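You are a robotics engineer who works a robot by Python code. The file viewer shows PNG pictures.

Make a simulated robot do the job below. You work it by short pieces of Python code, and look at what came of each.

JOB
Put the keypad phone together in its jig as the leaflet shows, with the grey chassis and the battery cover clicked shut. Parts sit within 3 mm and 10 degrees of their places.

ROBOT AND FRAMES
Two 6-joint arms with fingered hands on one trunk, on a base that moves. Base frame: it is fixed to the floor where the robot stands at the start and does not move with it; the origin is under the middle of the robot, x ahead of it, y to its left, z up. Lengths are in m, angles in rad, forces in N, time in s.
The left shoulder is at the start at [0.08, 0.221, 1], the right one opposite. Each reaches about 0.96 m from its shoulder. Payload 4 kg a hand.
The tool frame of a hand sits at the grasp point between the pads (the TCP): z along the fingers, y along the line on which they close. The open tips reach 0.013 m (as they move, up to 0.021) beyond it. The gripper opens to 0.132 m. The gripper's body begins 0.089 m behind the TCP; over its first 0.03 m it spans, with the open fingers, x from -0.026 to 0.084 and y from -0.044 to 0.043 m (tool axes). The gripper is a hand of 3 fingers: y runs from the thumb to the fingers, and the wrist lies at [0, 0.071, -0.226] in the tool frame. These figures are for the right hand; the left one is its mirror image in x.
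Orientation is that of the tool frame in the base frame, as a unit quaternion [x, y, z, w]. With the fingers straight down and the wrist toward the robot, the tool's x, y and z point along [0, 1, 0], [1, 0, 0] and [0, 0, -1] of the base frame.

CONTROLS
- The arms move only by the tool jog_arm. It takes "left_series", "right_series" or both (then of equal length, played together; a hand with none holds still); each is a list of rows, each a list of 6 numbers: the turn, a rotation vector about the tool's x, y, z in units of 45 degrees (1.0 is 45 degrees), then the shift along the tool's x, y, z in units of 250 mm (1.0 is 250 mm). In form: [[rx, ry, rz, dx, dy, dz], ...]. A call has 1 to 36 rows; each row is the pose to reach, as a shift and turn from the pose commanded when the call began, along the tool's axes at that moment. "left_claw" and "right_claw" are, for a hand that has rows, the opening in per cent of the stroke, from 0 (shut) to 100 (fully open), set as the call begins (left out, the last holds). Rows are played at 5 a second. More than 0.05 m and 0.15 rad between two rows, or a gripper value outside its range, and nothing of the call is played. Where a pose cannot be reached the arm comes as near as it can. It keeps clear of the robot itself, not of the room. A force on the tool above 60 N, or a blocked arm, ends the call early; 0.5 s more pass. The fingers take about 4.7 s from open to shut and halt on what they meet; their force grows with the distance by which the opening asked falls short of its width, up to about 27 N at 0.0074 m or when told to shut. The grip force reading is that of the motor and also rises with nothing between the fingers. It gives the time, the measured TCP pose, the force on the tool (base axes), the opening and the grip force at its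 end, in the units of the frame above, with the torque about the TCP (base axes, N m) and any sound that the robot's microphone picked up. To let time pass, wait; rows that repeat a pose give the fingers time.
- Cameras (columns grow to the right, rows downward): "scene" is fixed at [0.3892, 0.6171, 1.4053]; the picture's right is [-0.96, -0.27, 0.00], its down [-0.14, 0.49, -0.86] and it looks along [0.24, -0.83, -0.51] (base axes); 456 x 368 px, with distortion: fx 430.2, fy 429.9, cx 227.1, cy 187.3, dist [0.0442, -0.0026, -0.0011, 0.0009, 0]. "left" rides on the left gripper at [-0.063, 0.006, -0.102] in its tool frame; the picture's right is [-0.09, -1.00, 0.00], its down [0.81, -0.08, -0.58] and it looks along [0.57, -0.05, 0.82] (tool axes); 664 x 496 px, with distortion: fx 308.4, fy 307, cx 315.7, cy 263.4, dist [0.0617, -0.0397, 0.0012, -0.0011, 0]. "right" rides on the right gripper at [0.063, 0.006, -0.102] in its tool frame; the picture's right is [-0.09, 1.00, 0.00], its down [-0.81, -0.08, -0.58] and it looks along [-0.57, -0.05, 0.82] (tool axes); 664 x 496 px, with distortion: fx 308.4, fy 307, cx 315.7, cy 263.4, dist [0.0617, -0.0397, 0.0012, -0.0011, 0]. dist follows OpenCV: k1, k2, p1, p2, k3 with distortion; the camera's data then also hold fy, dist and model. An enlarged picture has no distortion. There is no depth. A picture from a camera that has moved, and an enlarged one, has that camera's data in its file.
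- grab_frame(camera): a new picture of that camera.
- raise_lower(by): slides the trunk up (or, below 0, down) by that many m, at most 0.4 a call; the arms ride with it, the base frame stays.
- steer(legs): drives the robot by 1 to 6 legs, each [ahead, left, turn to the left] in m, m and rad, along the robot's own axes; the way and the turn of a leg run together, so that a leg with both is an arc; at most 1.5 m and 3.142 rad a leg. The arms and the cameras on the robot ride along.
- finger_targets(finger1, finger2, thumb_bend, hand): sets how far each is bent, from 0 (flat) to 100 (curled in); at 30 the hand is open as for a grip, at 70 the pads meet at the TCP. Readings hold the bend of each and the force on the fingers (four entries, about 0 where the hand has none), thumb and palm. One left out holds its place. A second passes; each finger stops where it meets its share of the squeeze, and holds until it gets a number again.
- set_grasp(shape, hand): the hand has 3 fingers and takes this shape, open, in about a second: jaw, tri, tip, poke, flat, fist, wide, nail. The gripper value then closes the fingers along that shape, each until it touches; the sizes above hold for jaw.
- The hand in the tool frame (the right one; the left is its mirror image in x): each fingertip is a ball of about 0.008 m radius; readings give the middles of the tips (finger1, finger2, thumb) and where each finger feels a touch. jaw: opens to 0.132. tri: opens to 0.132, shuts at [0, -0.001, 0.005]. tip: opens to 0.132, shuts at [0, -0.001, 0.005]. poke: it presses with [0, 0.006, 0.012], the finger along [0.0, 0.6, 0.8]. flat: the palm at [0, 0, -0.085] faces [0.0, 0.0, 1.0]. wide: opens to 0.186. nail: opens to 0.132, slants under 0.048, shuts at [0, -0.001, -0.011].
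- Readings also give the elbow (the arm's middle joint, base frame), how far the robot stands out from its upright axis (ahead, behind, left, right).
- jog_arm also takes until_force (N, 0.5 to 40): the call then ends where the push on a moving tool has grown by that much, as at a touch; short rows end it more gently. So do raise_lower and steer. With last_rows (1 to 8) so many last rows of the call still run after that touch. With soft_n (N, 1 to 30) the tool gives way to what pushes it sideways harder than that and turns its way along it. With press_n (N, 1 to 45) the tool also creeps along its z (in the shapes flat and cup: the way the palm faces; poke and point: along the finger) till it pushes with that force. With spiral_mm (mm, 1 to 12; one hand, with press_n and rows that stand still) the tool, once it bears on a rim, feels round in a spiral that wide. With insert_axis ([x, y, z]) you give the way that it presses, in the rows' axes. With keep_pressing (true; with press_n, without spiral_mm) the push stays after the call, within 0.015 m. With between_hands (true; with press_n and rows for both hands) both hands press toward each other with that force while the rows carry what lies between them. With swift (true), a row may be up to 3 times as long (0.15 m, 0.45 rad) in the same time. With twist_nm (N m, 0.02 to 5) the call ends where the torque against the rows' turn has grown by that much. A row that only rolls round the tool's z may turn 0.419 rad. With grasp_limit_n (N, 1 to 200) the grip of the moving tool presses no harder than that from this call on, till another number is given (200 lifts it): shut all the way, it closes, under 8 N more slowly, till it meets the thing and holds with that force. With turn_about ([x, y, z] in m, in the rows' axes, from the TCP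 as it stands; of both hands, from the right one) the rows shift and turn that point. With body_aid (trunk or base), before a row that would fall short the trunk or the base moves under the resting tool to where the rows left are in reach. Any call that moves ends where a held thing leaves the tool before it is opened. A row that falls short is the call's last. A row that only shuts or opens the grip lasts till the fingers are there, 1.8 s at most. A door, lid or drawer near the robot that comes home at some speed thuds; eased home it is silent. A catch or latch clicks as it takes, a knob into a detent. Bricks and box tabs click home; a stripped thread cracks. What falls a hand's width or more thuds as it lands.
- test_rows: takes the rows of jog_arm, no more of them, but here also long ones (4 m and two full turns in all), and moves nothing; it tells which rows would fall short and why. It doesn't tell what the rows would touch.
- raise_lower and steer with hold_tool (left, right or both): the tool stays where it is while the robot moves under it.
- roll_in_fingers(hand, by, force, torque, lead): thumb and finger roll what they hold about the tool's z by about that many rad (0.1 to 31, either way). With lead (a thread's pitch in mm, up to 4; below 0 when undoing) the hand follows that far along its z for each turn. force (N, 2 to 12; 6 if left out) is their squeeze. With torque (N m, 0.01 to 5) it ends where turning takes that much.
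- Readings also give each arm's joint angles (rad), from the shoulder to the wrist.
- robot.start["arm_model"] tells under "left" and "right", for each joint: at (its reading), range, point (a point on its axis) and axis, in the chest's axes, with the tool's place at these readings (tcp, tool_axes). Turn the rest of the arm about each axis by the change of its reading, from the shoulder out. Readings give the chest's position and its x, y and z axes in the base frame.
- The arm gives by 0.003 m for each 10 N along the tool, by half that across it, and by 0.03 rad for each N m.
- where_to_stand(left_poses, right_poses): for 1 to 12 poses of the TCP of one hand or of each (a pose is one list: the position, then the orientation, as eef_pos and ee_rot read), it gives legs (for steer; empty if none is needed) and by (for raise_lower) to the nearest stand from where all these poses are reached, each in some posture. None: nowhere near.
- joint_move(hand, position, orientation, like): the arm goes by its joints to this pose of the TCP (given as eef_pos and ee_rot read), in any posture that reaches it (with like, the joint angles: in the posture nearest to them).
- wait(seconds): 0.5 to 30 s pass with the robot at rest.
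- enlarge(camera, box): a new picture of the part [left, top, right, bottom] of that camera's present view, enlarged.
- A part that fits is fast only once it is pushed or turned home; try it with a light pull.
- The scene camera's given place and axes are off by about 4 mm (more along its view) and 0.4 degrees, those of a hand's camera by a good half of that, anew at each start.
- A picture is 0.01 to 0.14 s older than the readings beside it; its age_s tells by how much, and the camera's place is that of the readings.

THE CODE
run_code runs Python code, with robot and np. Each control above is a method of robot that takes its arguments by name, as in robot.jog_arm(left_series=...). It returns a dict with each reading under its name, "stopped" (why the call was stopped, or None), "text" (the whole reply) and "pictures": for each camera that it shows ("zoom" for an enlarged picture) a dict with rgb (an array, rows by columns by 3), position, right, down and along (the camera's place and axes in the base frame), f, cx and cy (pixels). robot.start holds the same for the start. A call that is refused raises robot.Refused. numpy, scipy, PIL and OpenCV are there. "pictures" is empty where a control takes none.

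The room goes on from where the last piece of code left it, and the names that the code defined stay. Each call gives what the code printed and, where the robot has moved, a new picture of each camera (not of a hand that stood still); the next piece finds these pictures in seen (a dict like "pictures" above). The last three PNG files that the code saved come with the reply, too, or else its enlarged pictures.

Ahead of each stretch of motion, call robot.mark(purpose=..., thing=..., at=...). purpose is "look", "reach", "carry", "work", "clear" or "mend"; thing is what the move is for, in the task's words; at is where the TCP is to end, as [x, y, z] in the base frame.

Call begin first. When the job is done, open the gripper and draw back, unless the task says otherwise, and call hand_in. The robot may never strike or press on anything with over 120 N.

Request:
begin()

```text
The code runs in /workdir/runs/start0.
clock: 0.0
left_eef_pos: [0.7277, 0.2211, 0.4403]
left_ee_rot: [0.685, 0.685, 0.175, 0.175]
left_force: [0.4, 0.0, 0.0]
left_ft_torque: [-0.06, 0.01, -0.02]
left_gripper_width: 0.1319
left_finger_force: 0.1
left_shape: jaw
left_bend: [30.0, 30.0, 30.0]
left_finger forces: [0.0, 0.0, 0.1, 0.0, 0.0, 0.1]
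left_fingertips: [[-0.0116, 0.0738, 0.0049], [0.0125, 0.0738, 0.0044], [-0.0002, -0.0752, 0.004]]
left_joint angles: [0.0, 0.66, 0.0, 0.867, 0.0, -1.723, 0.0]
left_elbow: [0.3365, 0.2203, 0.7292]
right_eef_pos: [0.2756, -0.1975, 1.068]
right_ee_rot: [0.707, 0.707, -0.001, -0.001]
right_force: [0.0, -0.5, 1.0]
right_ft_torque: [0.04, 0.04, -0.01]
right_gripper_width: 0.1316
right_finger_force: 0.0
right_shape: jaw
right_bend: [30.0, 30.0, 30.0]
right_finger forces: [0.1, 0.0, 0.0, 0.1, 0.0, 0.0]
right_fingertips: [[0.0114, 0.0735, 0.0044], [-0.012, 0.0744, 0.0048], [0.0001, -0.0747, 0.0043]]
right_joint angles: [-0.087, 1.386, 0.0, 2.197, -0.063, 2.004, 0.042]
right_elbow: [0.4555, -0.19, 0.9666]
trunk travel left (down, up): [-0.252, 0.588]
robot x, y, heading: [-0.0017, 0.0001, -0.002]
stands out: [0.807, 0.29, 0.293, 0.298]
chest position: [0.0026, 0.0011, 1.0006]
chest axes: [[1.0, 0.0, -0.0034], [0.0, 1.0, -0.0001], [0.0034, 0.0001, 1.0]]
at 0 s; pictures: scene, right, left
```

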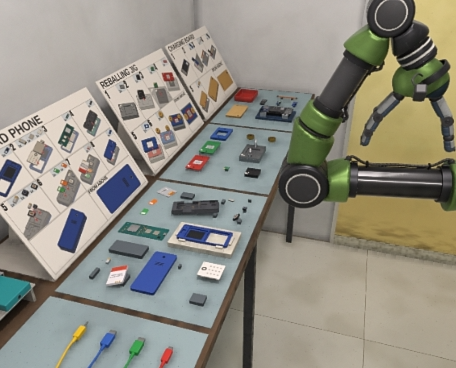

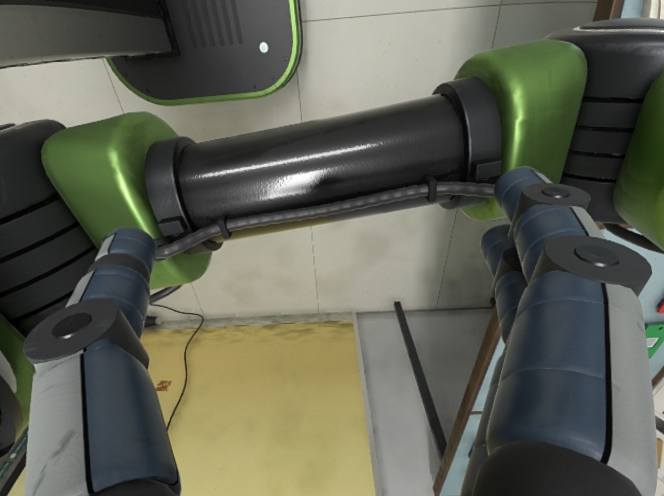

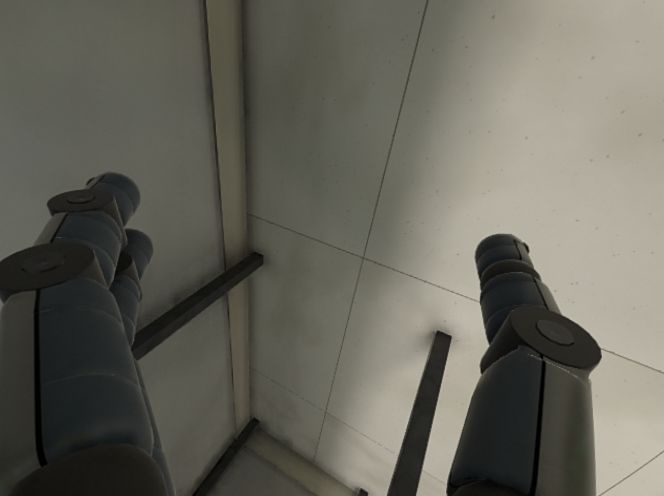

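```python
import json
from PIL import Image
print({k:(v if k not in('pictures',) else list(v)) for k,v in robot.start.items()})
def save(p,name):
    Image.fromarray(np.asarray(p['rgb']).astype('uint8')).save(name)
r=robot.enlarge(camera='scene',box=[0,80,160,285]); z1=r['pictures']['zoom']; save(z1,'z1.png'); print(r['text'], z1['rgb'].shape)
r=robot.enlarge(camera='scene',box=[75,170,275,320]); z2=r['pictures']['zoom']; save(z2,'z2.png'); print({k:v for k,v in z2.items() if k!='rgb'})
```

```text
{'stopped': None, 'text': 'clock: 0.0\nleft_eef_pos: [0.7277, 0.2211, 0.4403]\nleft_ee_rot: [0.685, 0.685, 0.175, 0.175]\nleft_force: [0.4, 0.0, 0.0]\nleft_ft_torque: [-0.06, 0.01, -0.02]\nleft_gripper_width: 0.1319\nleft_finger_force: 0.1\nleft_shape: jaw\nleft_bend: [30.0, 30.0, 30.0]\nleft_finger forces: [0.0, 0.0, 0.1, 0.0, 0.0, 0.1]\nleft_fingertips: [[-0.0116, 0.0738, 0.0049], [0.0125, 0.0738, 0.0044], [-0.0002, -0.0752, 0.004]]\nleft_joint angles: [0.0, 0.66, 0.0, 0.867, 0.0, -1.723, 0.0]\nleft_elbow: [0.3365, 0.2203, 0.7292]\nright_eef_pos: [0.2756, -0.1975, 1.068]\nright_ee_rot: [0.707, 0.707, -0.001, -0.001]\nright_force: [0.0, -0.5, 1.0]\nright_ft_torque: [0.04, 0.04, -0.01]\nright_gripper_width: 0.1316\nright_finger_force: 0.0\nright_shape: jaw\nright_bend: [30.0, 30.0, 30.0]\nright_finger forces: [0.1, 0.0, 0.0, 0.1, 0.0, 0.0]\nright_fingertips: [[0.0114, 0.0735, 0.0044], [-0.012, 0.0744, 0.0048], [0.0001, -0.0747, 0.0043]]\nright_joint angles: [-0.087, 1.386, 0.0, 2.197, -0.063, 2.004, 0.042]\nright_elbow: [0.4555, -0.19, 0.9666]\ntrunk travel left (down, up): [-0.252, 0.588]\nrobot x, y, heading: [-0.0017, 0.0001, -0.002]\nstands out: [0.807, 0.29, 0.293, 0.298]\nchest position: [0.0026, 0.0011, 1.0006]\nchest axes: [[1.0, 0.0, -0.0034], [0.0, 1.0, -0.0001], [0.0034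, 0.0001, 1.0]]', 'clock': 0.0, 'left_eef_pos': [0.7277, 0.2211, 0.4403], 'left_ee_rot': [0.685, 0.685, 0.175, 0.175], 'left_force': [0.4, 0.0, 0.0], 'left_ft_torque': [-0.06, 0.01, -0.02], 'left_gripper_width': 0.1319, 'left_finger_force': 0.1, 'left_shape': 'jaw', 'left_bend': [30.0, 30.0, 30.0], 'left_finger forces': [0.0, 0.0, 0.1, 0.0, 0.0, 0.1], 'left_fingertips': [[-0.0116, 0.0738, 0.0049], [0.0125, 0.0738, 0.0044], [-0.0002, -0.0752, 0.004]], 'left_joint angles': [0.0, 0.66, 0.0, 0.867, 0.0, -1.723, 0.0], 'left_elbow': [0.3365, 0.2203, 0.7292], 'right_eef_pos': [0.2756, -0.1975, 1.068], 'right_ee_rot': [0.707, 0.707, -0.001, -0.001], 'right_force': [0.0, -0.5, 1.0], 'right_ft_torque': [0.04, 0.04, -0.01], 'right_gripper_width': 0.1316, 'right_finger_force': 0.0, 'right_shape': 'jaw', 'right_bend': [30.0, 30.0, 30.0], 'right_finger forces': [0.1, 0.0, 0.0, 0.1, 0.0, 0.0], 'right_fingertips': [[0.0114, 0.0735, 0.0044], [-0.012, 0.0744, 0.0048], [0.0001, -0.0747, 0.0043]], 'right_joint angles': [-0.087, 1.386, 0.0, 2.197, -0.063, 2.004, 0.042], 'right_elbow': [0.4555, -0.19, 0.9666], 'trunk travel left (down, up)': [-0.252, 0.588], 'robot x, y, heading': [-0.0017, 0.0001, -0.002], 'stands out': [0.807, 0.29, 0.293, 0.298], 'chest position': [0.0026, 0.0011, 1.0006], 'chest axes': [[1.0, 0.0, -0.0034], [0.0, 1.0, -0.0001], [0.0034, 0.0001, 1.0]], 'pictures': ['scene', 'right', 'left'], 'arm_model': {'left': {'at': [0.0, 0.65939, 0.0, 0.86778, 0.0, -1.72281, 0.00017], 'range': [[-1.8675, 1.8675], [-1.15192, 2.16421], [0.0, 0.0], [0.03491, 2.56563], [-2.86234, 2.86234], [-2.00713, 2.00713], [-3.00197, 3.00197]], 'point': [[0.0763, 0.2207, 0.104], [0.0766, 0.2207, 0.0004], [0.1459, 0.2207, -0.0883], [0.3373, 0.2208, -0.2718], [0.4451, 0.2208, -0.3142], [0.6775, 0.2208,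 -0.3236], [0.6641, 0.2208, -0.3923]], 'axis': [[-0.0034, -0.0001, 1.0], [0.0001, -1.0, -0.0001], [0.0, 0.0, 0.0], [0.0001, -1.0, -0.0001], [-0.9992, -0.0001, 0.0403], [0.0001, -1.0, -0.0001], [0.1913, -0.0001, 0.9815]], 'slides': [False, False, False, False, False, False, False], 'tcp': [0.7249, 0.2208, -0.5552], 'tool_axes': [[-0.0001, 1.0, 0.0001], [0.8748, 0.0001, 0.4844], [0.4844, 0.0002, -0.8748]]}, 'right': {'at': [-0.08779, 1.38614, 0.0, 2.19807, -0.06231, 2.00277, 0.04119], 'range': [[-1.8675, 1.8675], [-1.15192, 2.16421], [0.0, 0.0], [0.03491, 2.56563], [-2.86234, 2.86234], [-2.00713, 2.00713], [-3.00197, 3.00197]], 'point': [[0.0763, -0.221, 0.104], [0.0766, -0.2209, 0.0004], [0.1869, -0.2112, -0.0199], [0.4509, -0.188, -0.0299], [0.438, -0.1891, 0.0852], [0.338, -0.1979, 0.295], [0.2933, -0.1978, 0.2412]], 'axis': [[0.0034, 0.0001, -1.0], [0.0877, -0.9961, 0.0002], [0.0, 0.0, 0.0], [0.0877, -0.9961, 0.0002], [-0.4297, -0.0377, 0.9022], [0.0316, -0.9991, -0.0267], [-0.6396, 0.0003, -0.7687]], 'slides': [False, False, False, False, False, False, False], 'tcp': [0.2682, -0.1978, 0.0691], 'tool_axes': [[0.0001, 1.0, 0.0004], [1.0, -0.0001, 0.0041], [0.0041, 0.0004, -1.0]]}}}
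1.82 times; it has an f, cx and cy of its own (373, 456, 3)
{'position': array([0.3892, 0.6171, 1.4053]), 'right': array([-0.9619, -0.2735,  0.    ]), 'down': array([-0.1382,  0.4861, -0.8629]), 'along': array([ 0.236 , -0.83  , -0.5053]), 'f': 984.7, 'cx': 346.4, 'cy': 54.5, 'age_s': 0.02}
at 0 s; pictures: z1.png, z2.png
```

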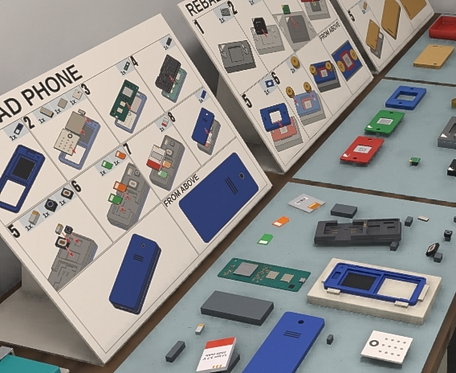

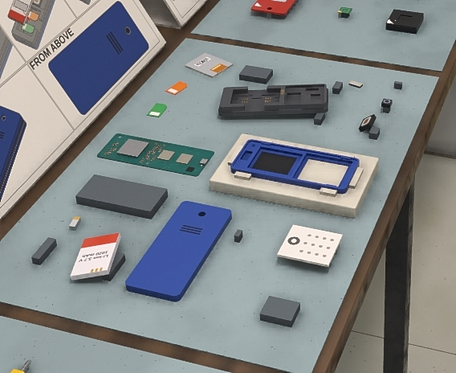

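```python
def zoom(cam,box,name=None,scale=2):
    r=robot.enlarge(camera=cam,box=box); z=r['pictures']['zoom']
    if name:
        im=Image.fromarray(np.asarray(z['rgb']).astype('uint8'))
        im=im.resize((im.width*scale,im.height*scale),Image.LANCZOS); im.save(name)
    return z
za=zoom('scene',[0,130,76,192],'a.png'); zb=zoom('scene',[45,95,121,157],'b.png'); zc=zoom('scene',[0,180,76,242],'c.png')
```

```text
at 0 s; pictures: a.png, b.png, c.png
```

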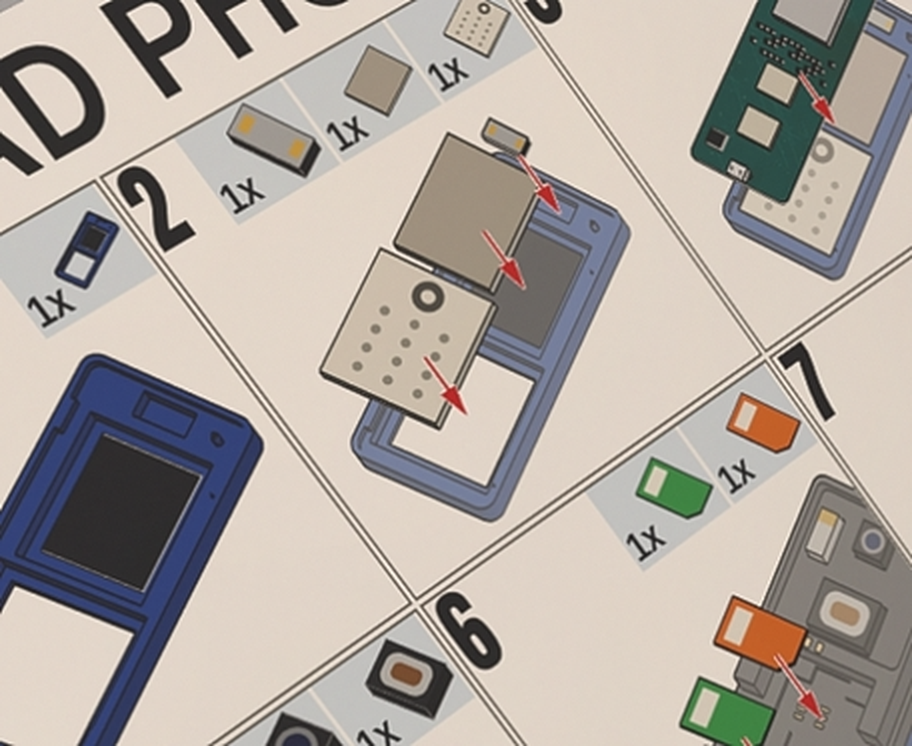

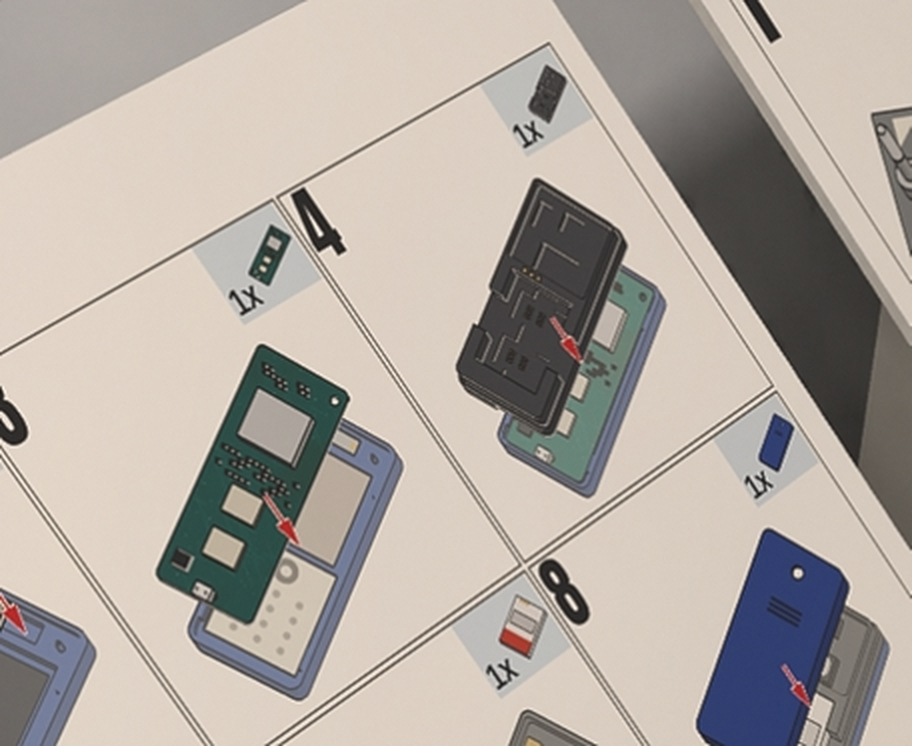

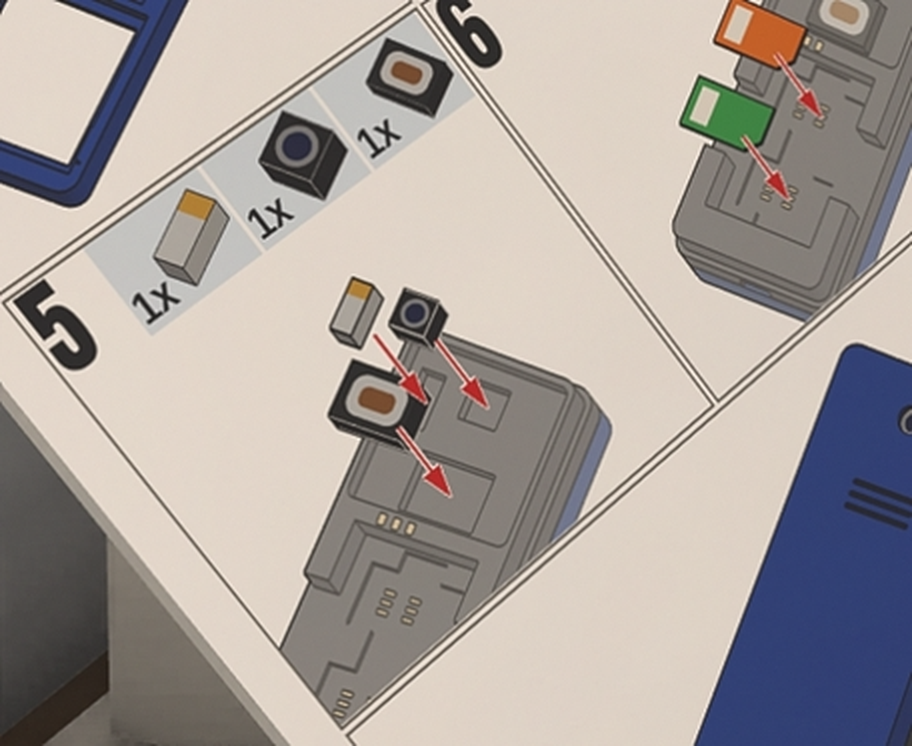

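```python
zd=zoom('scene',[45,150,121,212],'a.png'); ze=zoom('scene',[80,125,156,187],'b.png'); zf=zoom('scene',[45,160,160,260],'c.png')
```

```text
at 0 s; pictures: a.png, b.png, c.png
```

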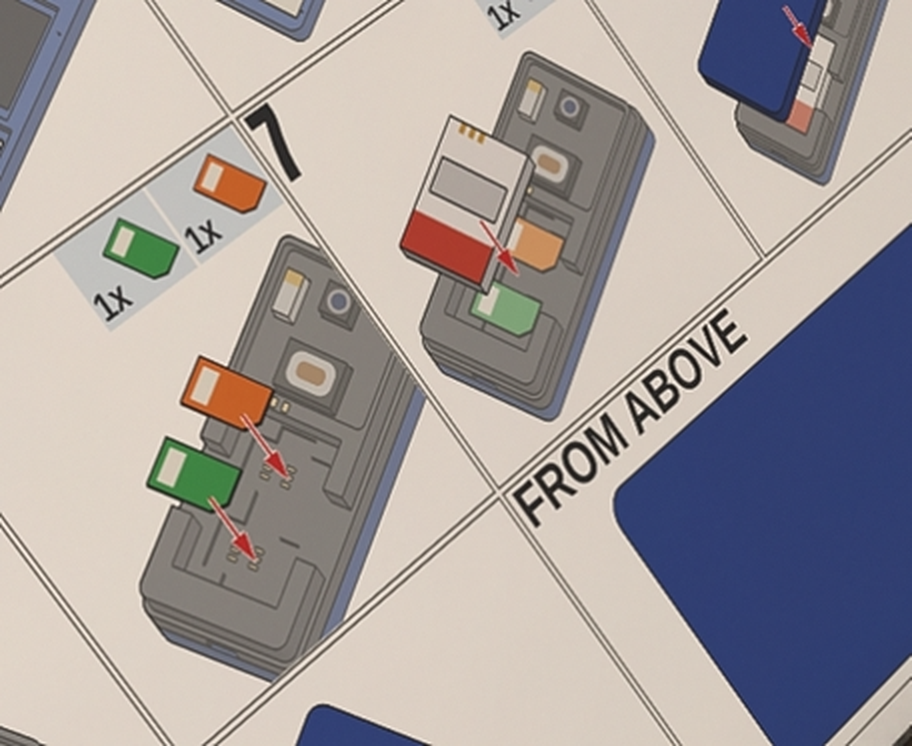

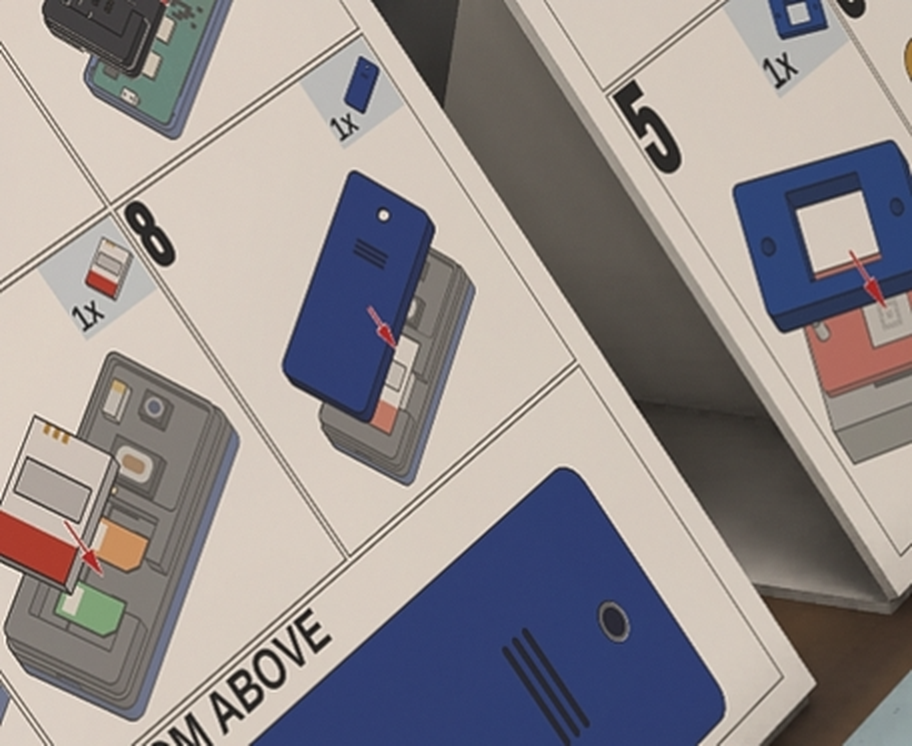

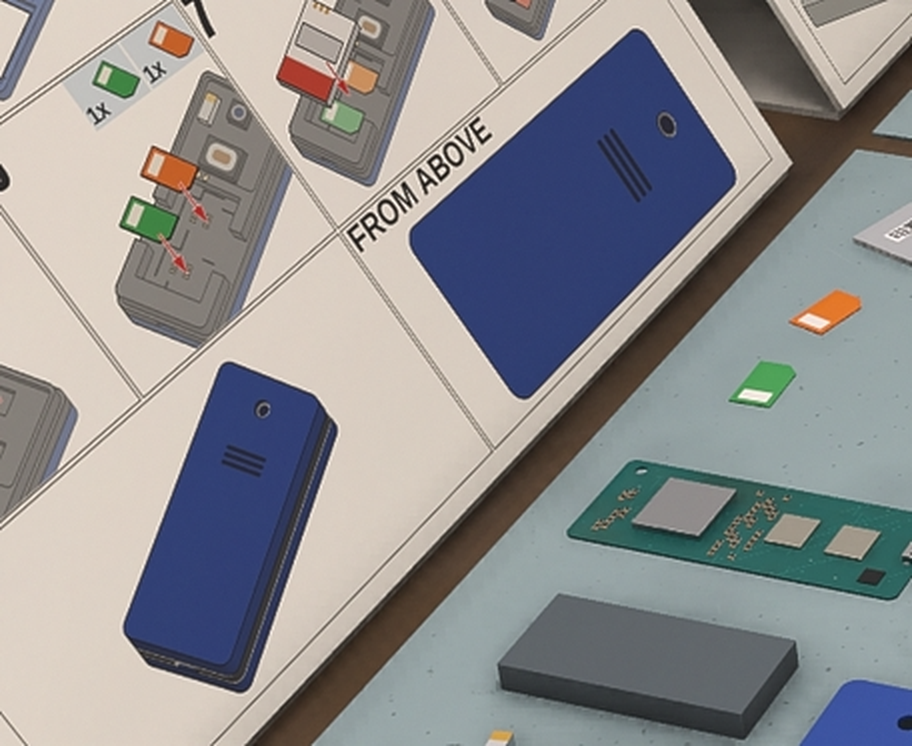

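```python
zg=zoom('scene',[185,180,261,242],'d.png'); zh=zoom('scene',[125,175,201,237],'e.png'); zi=zoom('scene',[80,235,156,297],'f.png')
```

```text
at 0 s; pictures: d.png, e.png, f.png
```

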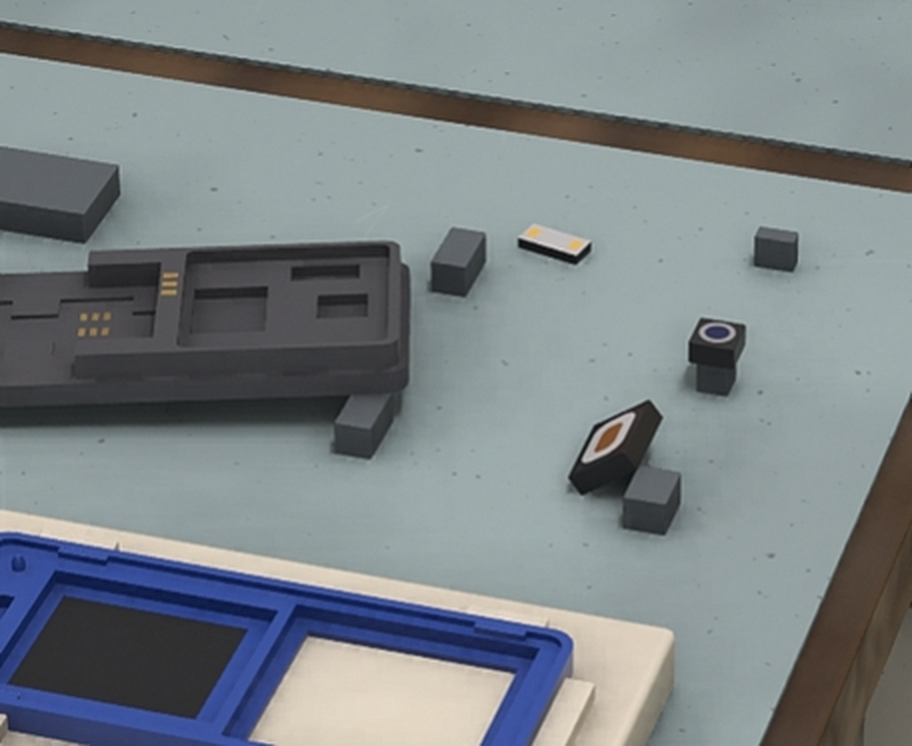

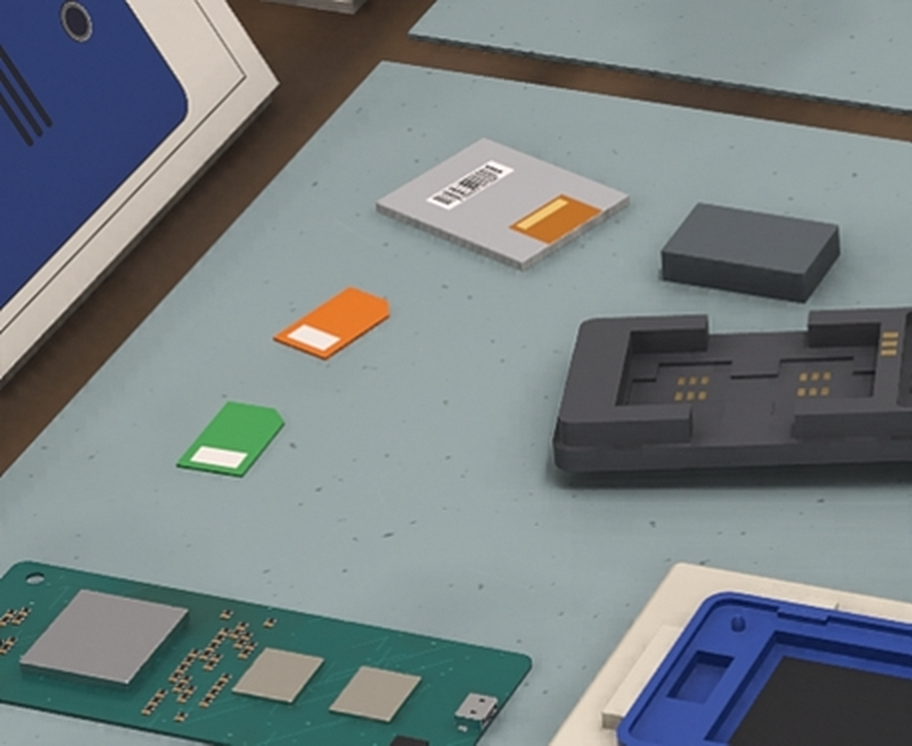

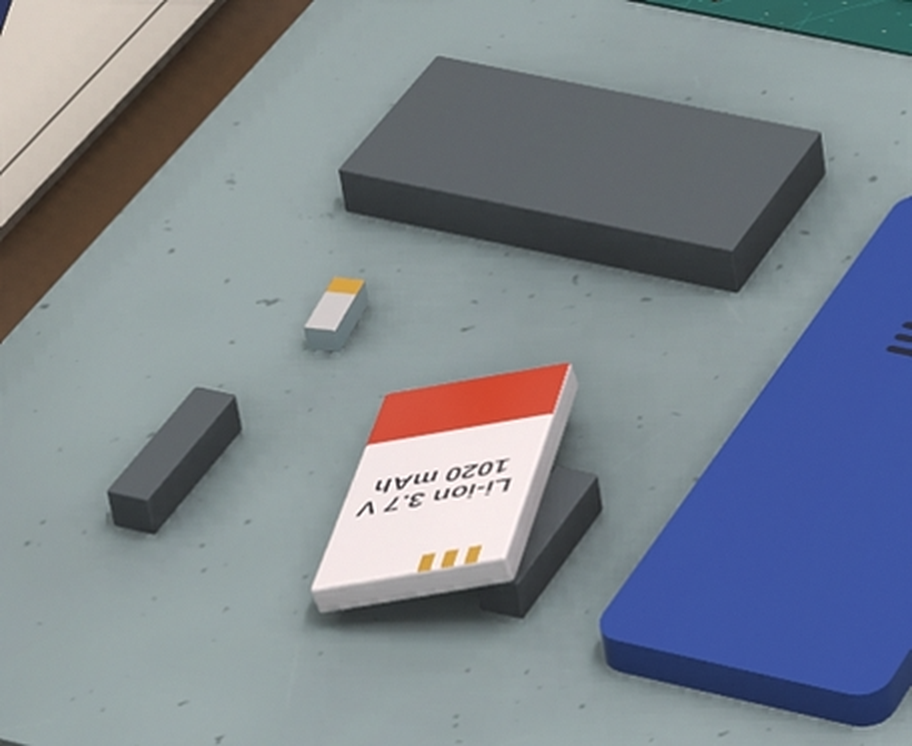

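```python
zj=zoom('scene',[165,205,241,267],'d.png'); zk=zoom('scene',[170,250,246,312],'e.png'); zl=zoom('scene',[120,240,196,302],'f.png')
```

```text
at 0 s; pictures: d.png, e.png, f.png
```

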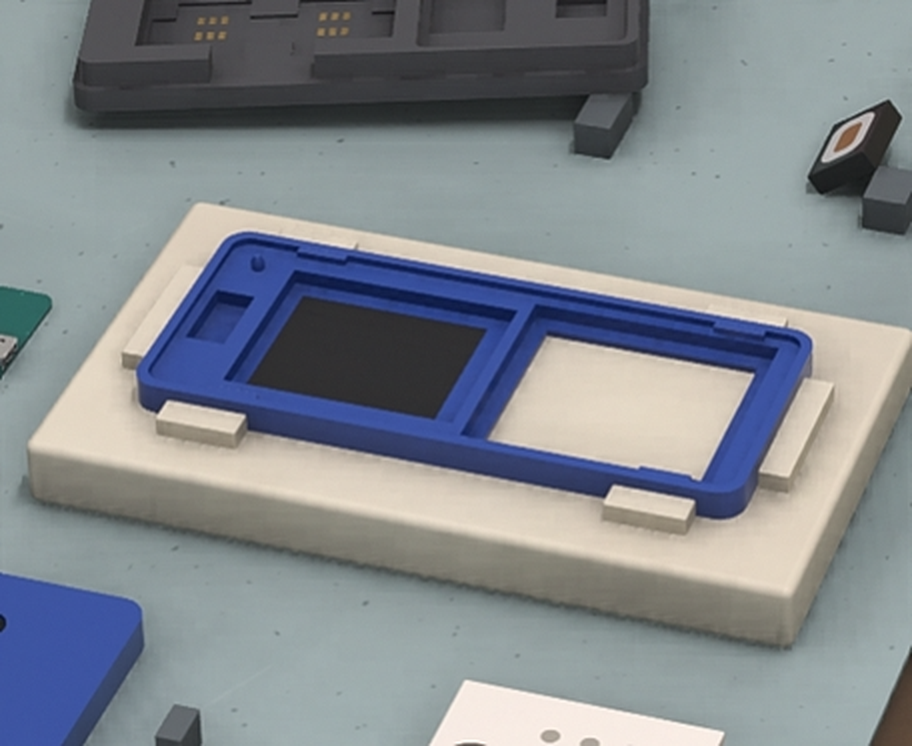

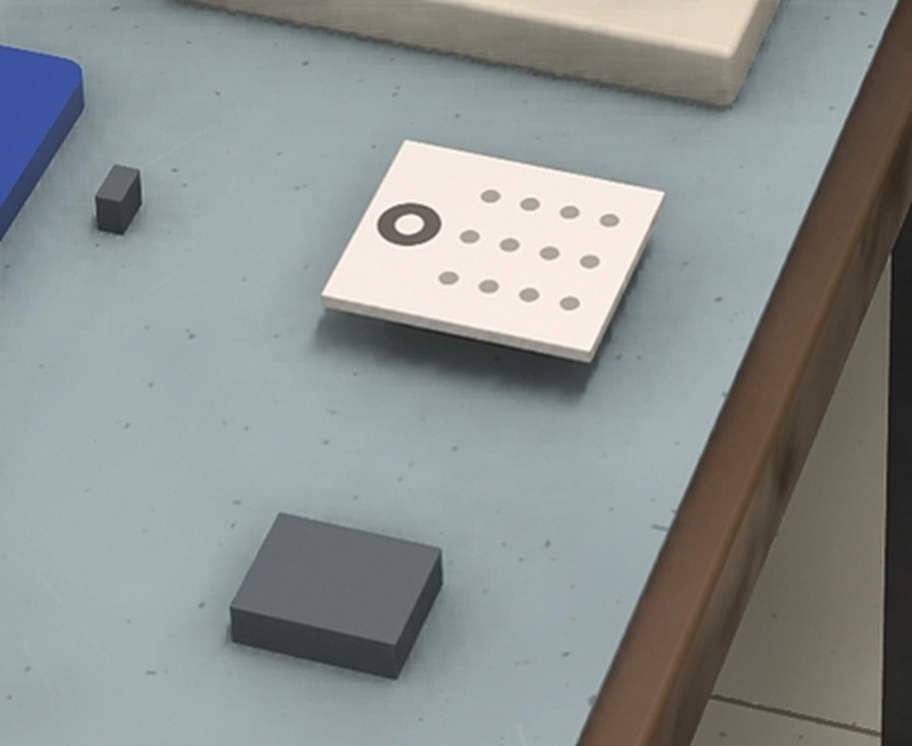

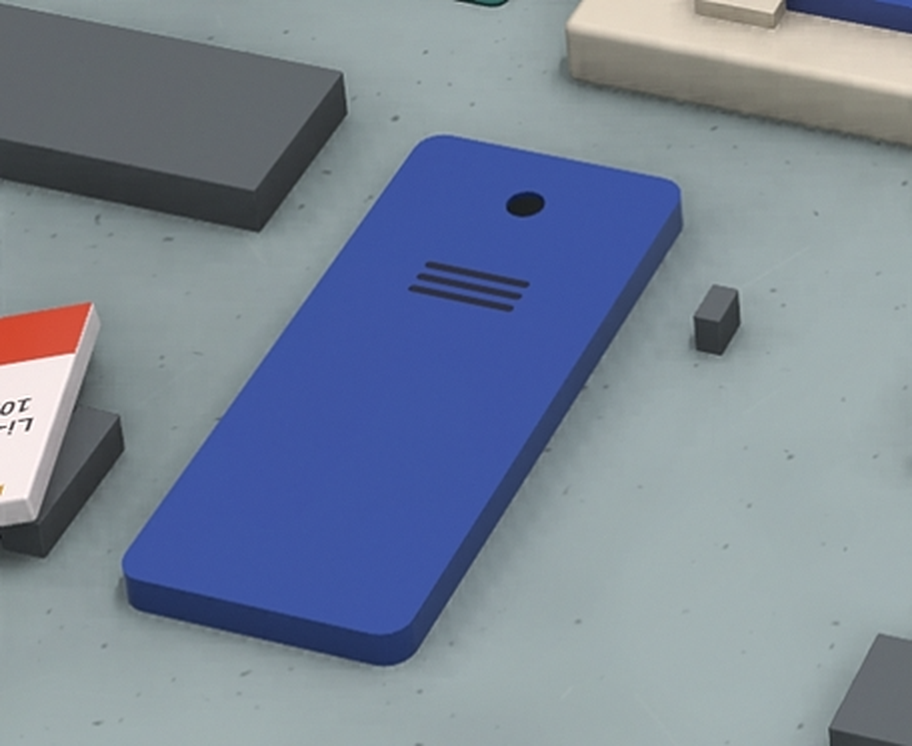

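```python
zr=zoom('right',[564,290,664,400],'d.png',1); zr2=zoom('right',[370,280,530,496],'e.png',1); zs=zoom('scene',[175,115,300,200],'f.png')
for k in ('scene','right','left'):
    print(k,{a:b for a,b in robot.start['pictures'][k].items() if a!='rgb'})
```

```text
scene {'position': array([0.3892, 0.6171, 1.4053]), 'right': array([-0.9619, -0.2735,  0.    ]), 'down': array([-0.1382,  0.4861, -0.8629]), 'along': array([ 0.236 , -0.83  , -0.5053]), 'f': 430.2, 'cx': 227.1, 'cy': 187.3, 'fy': 429.9, 'dist': array([ 0.0442, -0.0026, -0.0011,  0.0009,  0.    ]), 'model': 'radial', 'age_s': 0.02}
right {'position': array([ 0.2802, -0.1343,  1.1678]), 'right': array([ 0.9956, -0.0937, -0.0025]), 'down': array([-0.0752, -0.8147,  0.575 ]), 'along': array([-0.056 , -0.5723, -0.8181]), 'f': 308.4, 'cx': 315.7, 'cy': 263.4, 'fy': 307.0, 'dist': array([ 0.0617, -0.0397,  0.0012, -0.0011,  0.    ]), 'model': 'radial', 'age_s': 0.032}
left {'position': array([0.6845, 0.1569, 0.5313]), 'right': array([-0.8751, -0.0934, -0.4749]), 'down': array([-0.3415,  0.8145,  0.4689]), 'along': array([ 0.3431,  0.5725, -0.7446]), 'f': 308.4, 'cx': 315.7, 'cy': 263.4, 'fy': 307.0, 'dist': array([ 0.0617, -0.0397,  0.0012, -0.0011,  0.    ]), 'model': 'radial', 'age_s': 0.049}
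at 0 s; pictures: d.png, e.png, f.png
```

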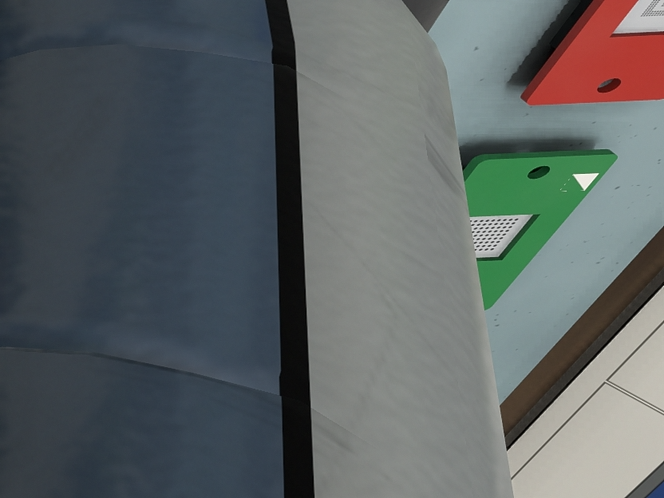

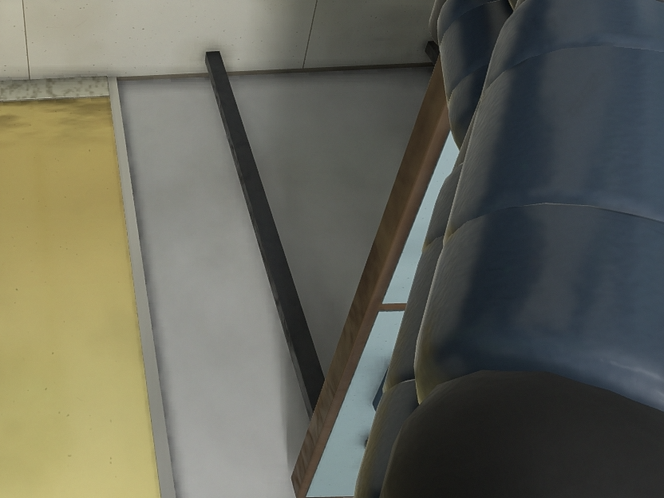

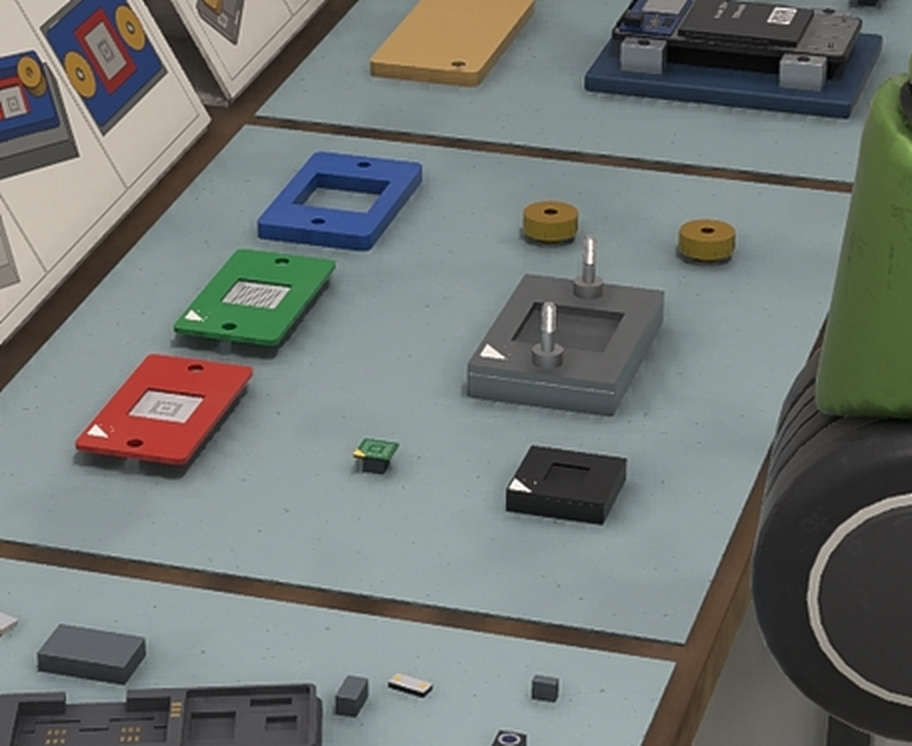

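```python
import cv2
from scipy.spatial.transform import Rotation as Rot
from scipy.optimize import least_squares
np.set_printoptions(precision=4,suppress=True,linewidth=160)
def ray(p,u,v,s=1):
    # pixel (u,v) in a picture shown at scale s
    u=(u+0.5)/s-0.5; v=(v+0.5)/s-0.5
    if 'dist' in p and p.get('dist') is not None:
        K=np.array([[p['f'],0,p['cx']],[0,p.get('fy',p['f']),p['cy']],[0,0,1]])
        x,y=cv2.undistortPoints(np.array([[[u,v]]],float),K,np.array(p['dist']))[0,0]
    else:
        x=(u-p['cx'])/p['f']; y=(v-p['cy'])/p.get('fy',p['f'])
    d=np.array(p['right'])*x+np.array(p['down'])*y+np.array(p['along'])
    return np.array(p['position'],float),d/np.linalg.norm(d)
def onz(p,u,v,z,s=1):
    o,d=ray(p,u,v,s); return o+d*(z-o[2])/d[2]
def tri(*rays):
    A=np.zeros((3,3));b=np.zeros(3)
    for o,d in rays:
        M=np.eye(3)-np.outer(d,d);A+=M;b+=M@o
    x=np.linalg.solve(A,b)
    return x,[float(np.linalg.norm(np.cross(x-o,d))) for o,d in rays]
def proj(p,X,s=1):
    X=np.atleast_2d(X)-np.array(p['position'])
    z=X@np.array(p['along']); x=X@np.array(p['right'])/z; y=X@np.array(p['down'])/z
    if 'dist' in p and p.get('dist') is not None:
        k1,k2,p1,p2,k3=p['dist']; r2=x*x+y*y; k=1+k1*r2+k2*r2**2+k3*r2**3
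        x,y=x*k+2*p1*x*y+p2*(r2+2*x*x), y*k+p1*(r2+2*y*y)+2*p2*x*y
    u=x*p['f']+p['cx']; v=y*p.get('fy',p['f'])+p['cy']
    return np.stack([(u+.5)*s-.5,(v+.5)*s-.5],1)
print(tri(ray(zr,539,172),ray(zs,229,326,2)))
print(tri(ray(zr,609,85),ray(zs,195,367,2)))
print('leg foot',onz(zr2,212,52,0), onz(robot.start['pictures']['scene'],289,242,0))
L=robot.start['pictures']['left']
print('legs from left',onz(L,443,333,0),onz(L,260,258,0))
```

```text
(array([ 0.7911, -0.5535,  0.817 ]), [0.0023004106927789203, 0.0023004106927790482])
(array([ 0.7924, -0.5114,  0.8169]), [0.0021749312067997377, 0.002174931206799689])
leg foot [ 0.5858 -1.2258  0.    ] [ 0.5727 -1.2282  0.    ]
legs from left [0.6266 0.6137 0.    ] [1.088  0.6147 0.    ]
at 0 s; pictures: none, as the robot has not moved
```

```python
ZT=0.805
def P(z,pts,h,s=2): return np.array([onz(z,u,v,ZT+h,s) for u,v in pts])
def rect(name,q):
    c=q.mean(0); e1=(q[1]-q[0]+q[2]-q[3])/2; e2=(q[3]-q[0]+q[2]-q[1])/2
    print(name,'c',c,'e1 %.1f mm %.1f deg'%(np.linalg.norm(e1)*1e3,np.degrees(np.arctan2(e1[1],e1[0]))),'e2 %.1f mm %.1f deg'%(np.linalg.norm(e2)*1e3,np.degrees(np.arctan2(e2[1],e2[0]))))
rect('ear',P(zg,[(518,238),(578,254),(592,240),(533,224)],.002))
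rect('lcd',P(zh,[(377,204),(522,262),(629,194),(484,138)],.002))
rect('key',P(zk,[(322,295),(591,351),(664,192),(406,140)],.011))
rect('motor',P(zi,[(304,327),(336,331),(364,279),(333,277)],.005))
rect('cam',P(zg,[(689,342),(740,346),(746,321),(697,317)],.014))
rect('simO',P(zh,[(274,338),(326,356),(402,304),(352,287)],.001))
rect('simG',P(zh,[(177,464),(242,474),(295,410),(230,401)],.001))
rect('cover',P(zl,[(115,578),(406,642),(688,184),(430,130)],.008))
rect('shell',P(zj,[(130,381),(745,499),(818,332),(235,227)],.02))
rect('jig',P(zj,[(27,447),(795,592),(915,330),(198,202)],.013))
print('pcb',P(zh,[(15,560),(535,655)],.001))
print('chassis',P(zh,[(553,465),(585,318)],.005),P(zg,[(408,385),(400,240)],.018))
print('batt',P(zi,[(312,590),(385,395)],.005),P(zi,[(505,558),(570,363)],.015))
print('spk',P(zg,[(612,440)],.008))
print('mat edge',P(zk,[(578,745),(897,0)],0),'table edge',P(zk,[(635,745),(912,80)],-.002))
print('mat corner',P(zh,[(383,61)],0),'leaflet foot',P(zh,[(277,90),(0,390)],0))
```

```text
ear c [ 0.6405 -0.3059  0.807 ] e1 14.5 mm 168.9 deg e2 6.6 mm -103.3 deg
lcd c [ 0.8191 -0.2994  0.807 ] e1 43.5 mm 160.9 deg e2 35.8 mm -109.1 deg
key c [ 0.6041 -0.0206  0.816 ] e1 47.2 mm 179.1 deg e2 41.5 mm -91.1 deg
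motor c [0.8264 0.0027 0.81  ] e1 5.8 mm -172.1 deg e2 13.9 mm -81.3 deg
cam c [ 0.5933 -0.2617  0.819 ] e1 10.5 mm -172.5 deg e2 9.7 mm -84.8 deg
simO c [ 0.834  -0.2432  0.806 ] e1 14.0 mm 165.5 deg e2 25.0 mm -107.2 deg
simG c [ 0.8357 -0.1955  0.806 ] e1 14.7 mm -178.3 deg e2 25.1 mm -90.7 deg
cover c [0.7156 0.0096 0.813 ] e1 50.9 mm 178.9 deg e2 119.2 mm -90.8 deg
shell c [ 0.6507 -0.1198  0.825 ] e1 118.8 mm 178.9 deg e2 52.0 mm -90.3 deg
jig c [ 0.6507 -0.1199  0.818 ] e1 147.4 mm 179.2 deg e2 82.1 mm -91.1 deg
pcb [[ 0.8593 -0.1421  0.806 ]
 [ 0.7458 -0.1406  0.806 ]]
chassis [[ 0.7654 -0.1983  0.81  ]
 [ 0.7804 -0.2531  0.81  ]] [[ 0.6477 -0.2191  0.823 ]
 [ 0.6654 -0.2718  0.823 ]]
batt [[0.7936 0.0686 0.81  ]
 [0.8058 0.0221 0.81  ]] [[0.7603 0.0625 0.82  ]
 [0.7725 0.016  0.82  ]]
spk [[ 0.6064 -0.2255  0.813 ]]
mat edge [[ 0.5609  0.0738  0.805 ]
 [ 0.5572 -0.1163  0.805 ]] table edge [[ 0.553   0.0696  0.803 ]
 [ 0.5497 -0.0972  0.803 ]]
mat corner [[ 0.8725 -0.3536  0.805 ]] leaflet foot [[ 0.8908 -0.3341  0.805 ]
 [ 0.8926 -0.1996  0.805 ]]
at 0 s; pictures: none, as the robot has not moved
```

```python
AM=robot.start['arm_model']
def fk(hand,q,full=False):
    m=AM[hand]; R=np.eye(3); t=np.zeros(3); pts=[]
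    for i in range(7):
        a=np.array(m['axis'][i]); p=np.array(m['point'][i]); pts.append(R@p+t)
        if np.linalg.norm(a)<.5: continue
        Ri=Rot.from_rotvec(a/np.linalg.norm(a)*(q[i]-m['at'][i])).as_matrix()
        t=R@(p-Ri@p)+t; R=R@Ri
    pos=R@np.array(m['tcp'])+t; Rt=R@np.array(m['tool_axes']).T
    return (pos,Rt,pts) if full else (pos,Rt)
def Rdown(psi):
    a=np.radians(psi); y=np.array([np.cos(a),np.sin(a),0]); z=np.array([0,0,-1.]); return np.stack([np.cross(y,z),y,z],1)
IDX=[0,1,3,4,5,6]
def ik(hand,pos,R,q0,chest):
    rg=np.array(AM[hand]['range'])[IDX]
    def f(x):
        q=np.zeros(7);q[IDX]=x;p,Rt=fk(hand,q)
        return np.r_[p+chest-pos,0.3*Rot.from_matrix(R.T@Rt).as_rotvec()]
    x0=np.clip(np.array(q0)[IDX],rg[:,0]+1e-3,rg[:,1]-1e-3)
    s=least_squares(f,x0,bounds=(rg[:,0],rg[:,1]),max_nfev=40)
    q=np.zeros(7);q[IDX]=s.x
    return q,np.linalg.norm(s.fun),np.min(np.minimum(s.x-rg[:,0],rg[:,1]-s.x))
print(fk('right',[0,0.66,0,0.867,0,-1.723,0],True))
import time;t0=time.time()
for chest in ([0.2,0,1.4],[0.2,0,1.5],[0.2,0,1.3]):
    print('chest',chest)
    for name,pos in (('jig',[.65,-.12,.83]),('sim',[.835,-.22,.805])):
        out=[]
        for psi in range(-150,151,30):
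            q,e,mg=ik('right',np.array(pos),Rdown(psi),[0,.5,0,.8,0,-1.7,-np.radians(psi)],np.array(chest))
            out.append('%d:%s'%(psi,'%.2f'%mg if e<1e-3 else 'X'))
        print(name,out)
print(time.time()-t0)
```

```text
(array([ 0.725 , -0.2209, -0.5551]), array([[ 0.    ,  0.8749,  0.4842],
       [ 1.    , -0.0001,  0.0001],
       [ 0.0002,  0.4842, -0.8749]]), [array([ 0.0763, -0.221 ,  0.104 ]), array([ 0.0766, -0.2209,  0.0004]), array([ 0.1459, -0.2209, -0.0883]), array([ 0.3374, -0.2209, -0.2717]), array([ 0.4453, -0.2209, -0.3141]), array([ 0.6776, -0.2209, -0.3234]), array([ 0.6643, -0.2208, -0.3921])])
chest [0.2, 0, 1.4]
jig ['-150:0.21', '-120:0.66', '-90:0.33', '-60:0.02', '-30:X', '0:X', '30:X', '60:X', '90:0.02', '120:0.33', '150:0.66']
sim ['-150:0.57', '-120:0.70', '-90:0.42', '-60:0.22', '-30:X', '0:X', '30:X', '60:0.22', '90:0.42', '120:0.70', '150:0.57']
chest [0.2, 0, 1.5]
jig ['-150:0.29', '-120:0.90', '-90:0.56', '-60:0.26', '-30:0.03', '0:X', '30:X', '60:0.03', '90:0.25', '120:0.56', '150:0.90']
sim ['-150:0.78', '-120:0.59', '-90:X', '-60:X', '-30:X', '0:X', '30:X', '60:X', '90:X', '120:0.59', '150:0.78']
chest [0.2, 0, 1.3]
jig ['-150:0.14', '-120:0.40', '-90:0.11', '-60:X', '-30:X', '0:X', '30:X', '60:X', '90:X', '120:0.11', '150:0.40']
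sim ['-150:0.44', '-120:0.47', '-90:0.19', '-60:X', '-30:X', '0:X', '30:X', '60:X', '90:0.19', '120:0.47', '150:0.45']
2.3109099864959717
at 0 s; pictures: none, as the robot has not moved
```

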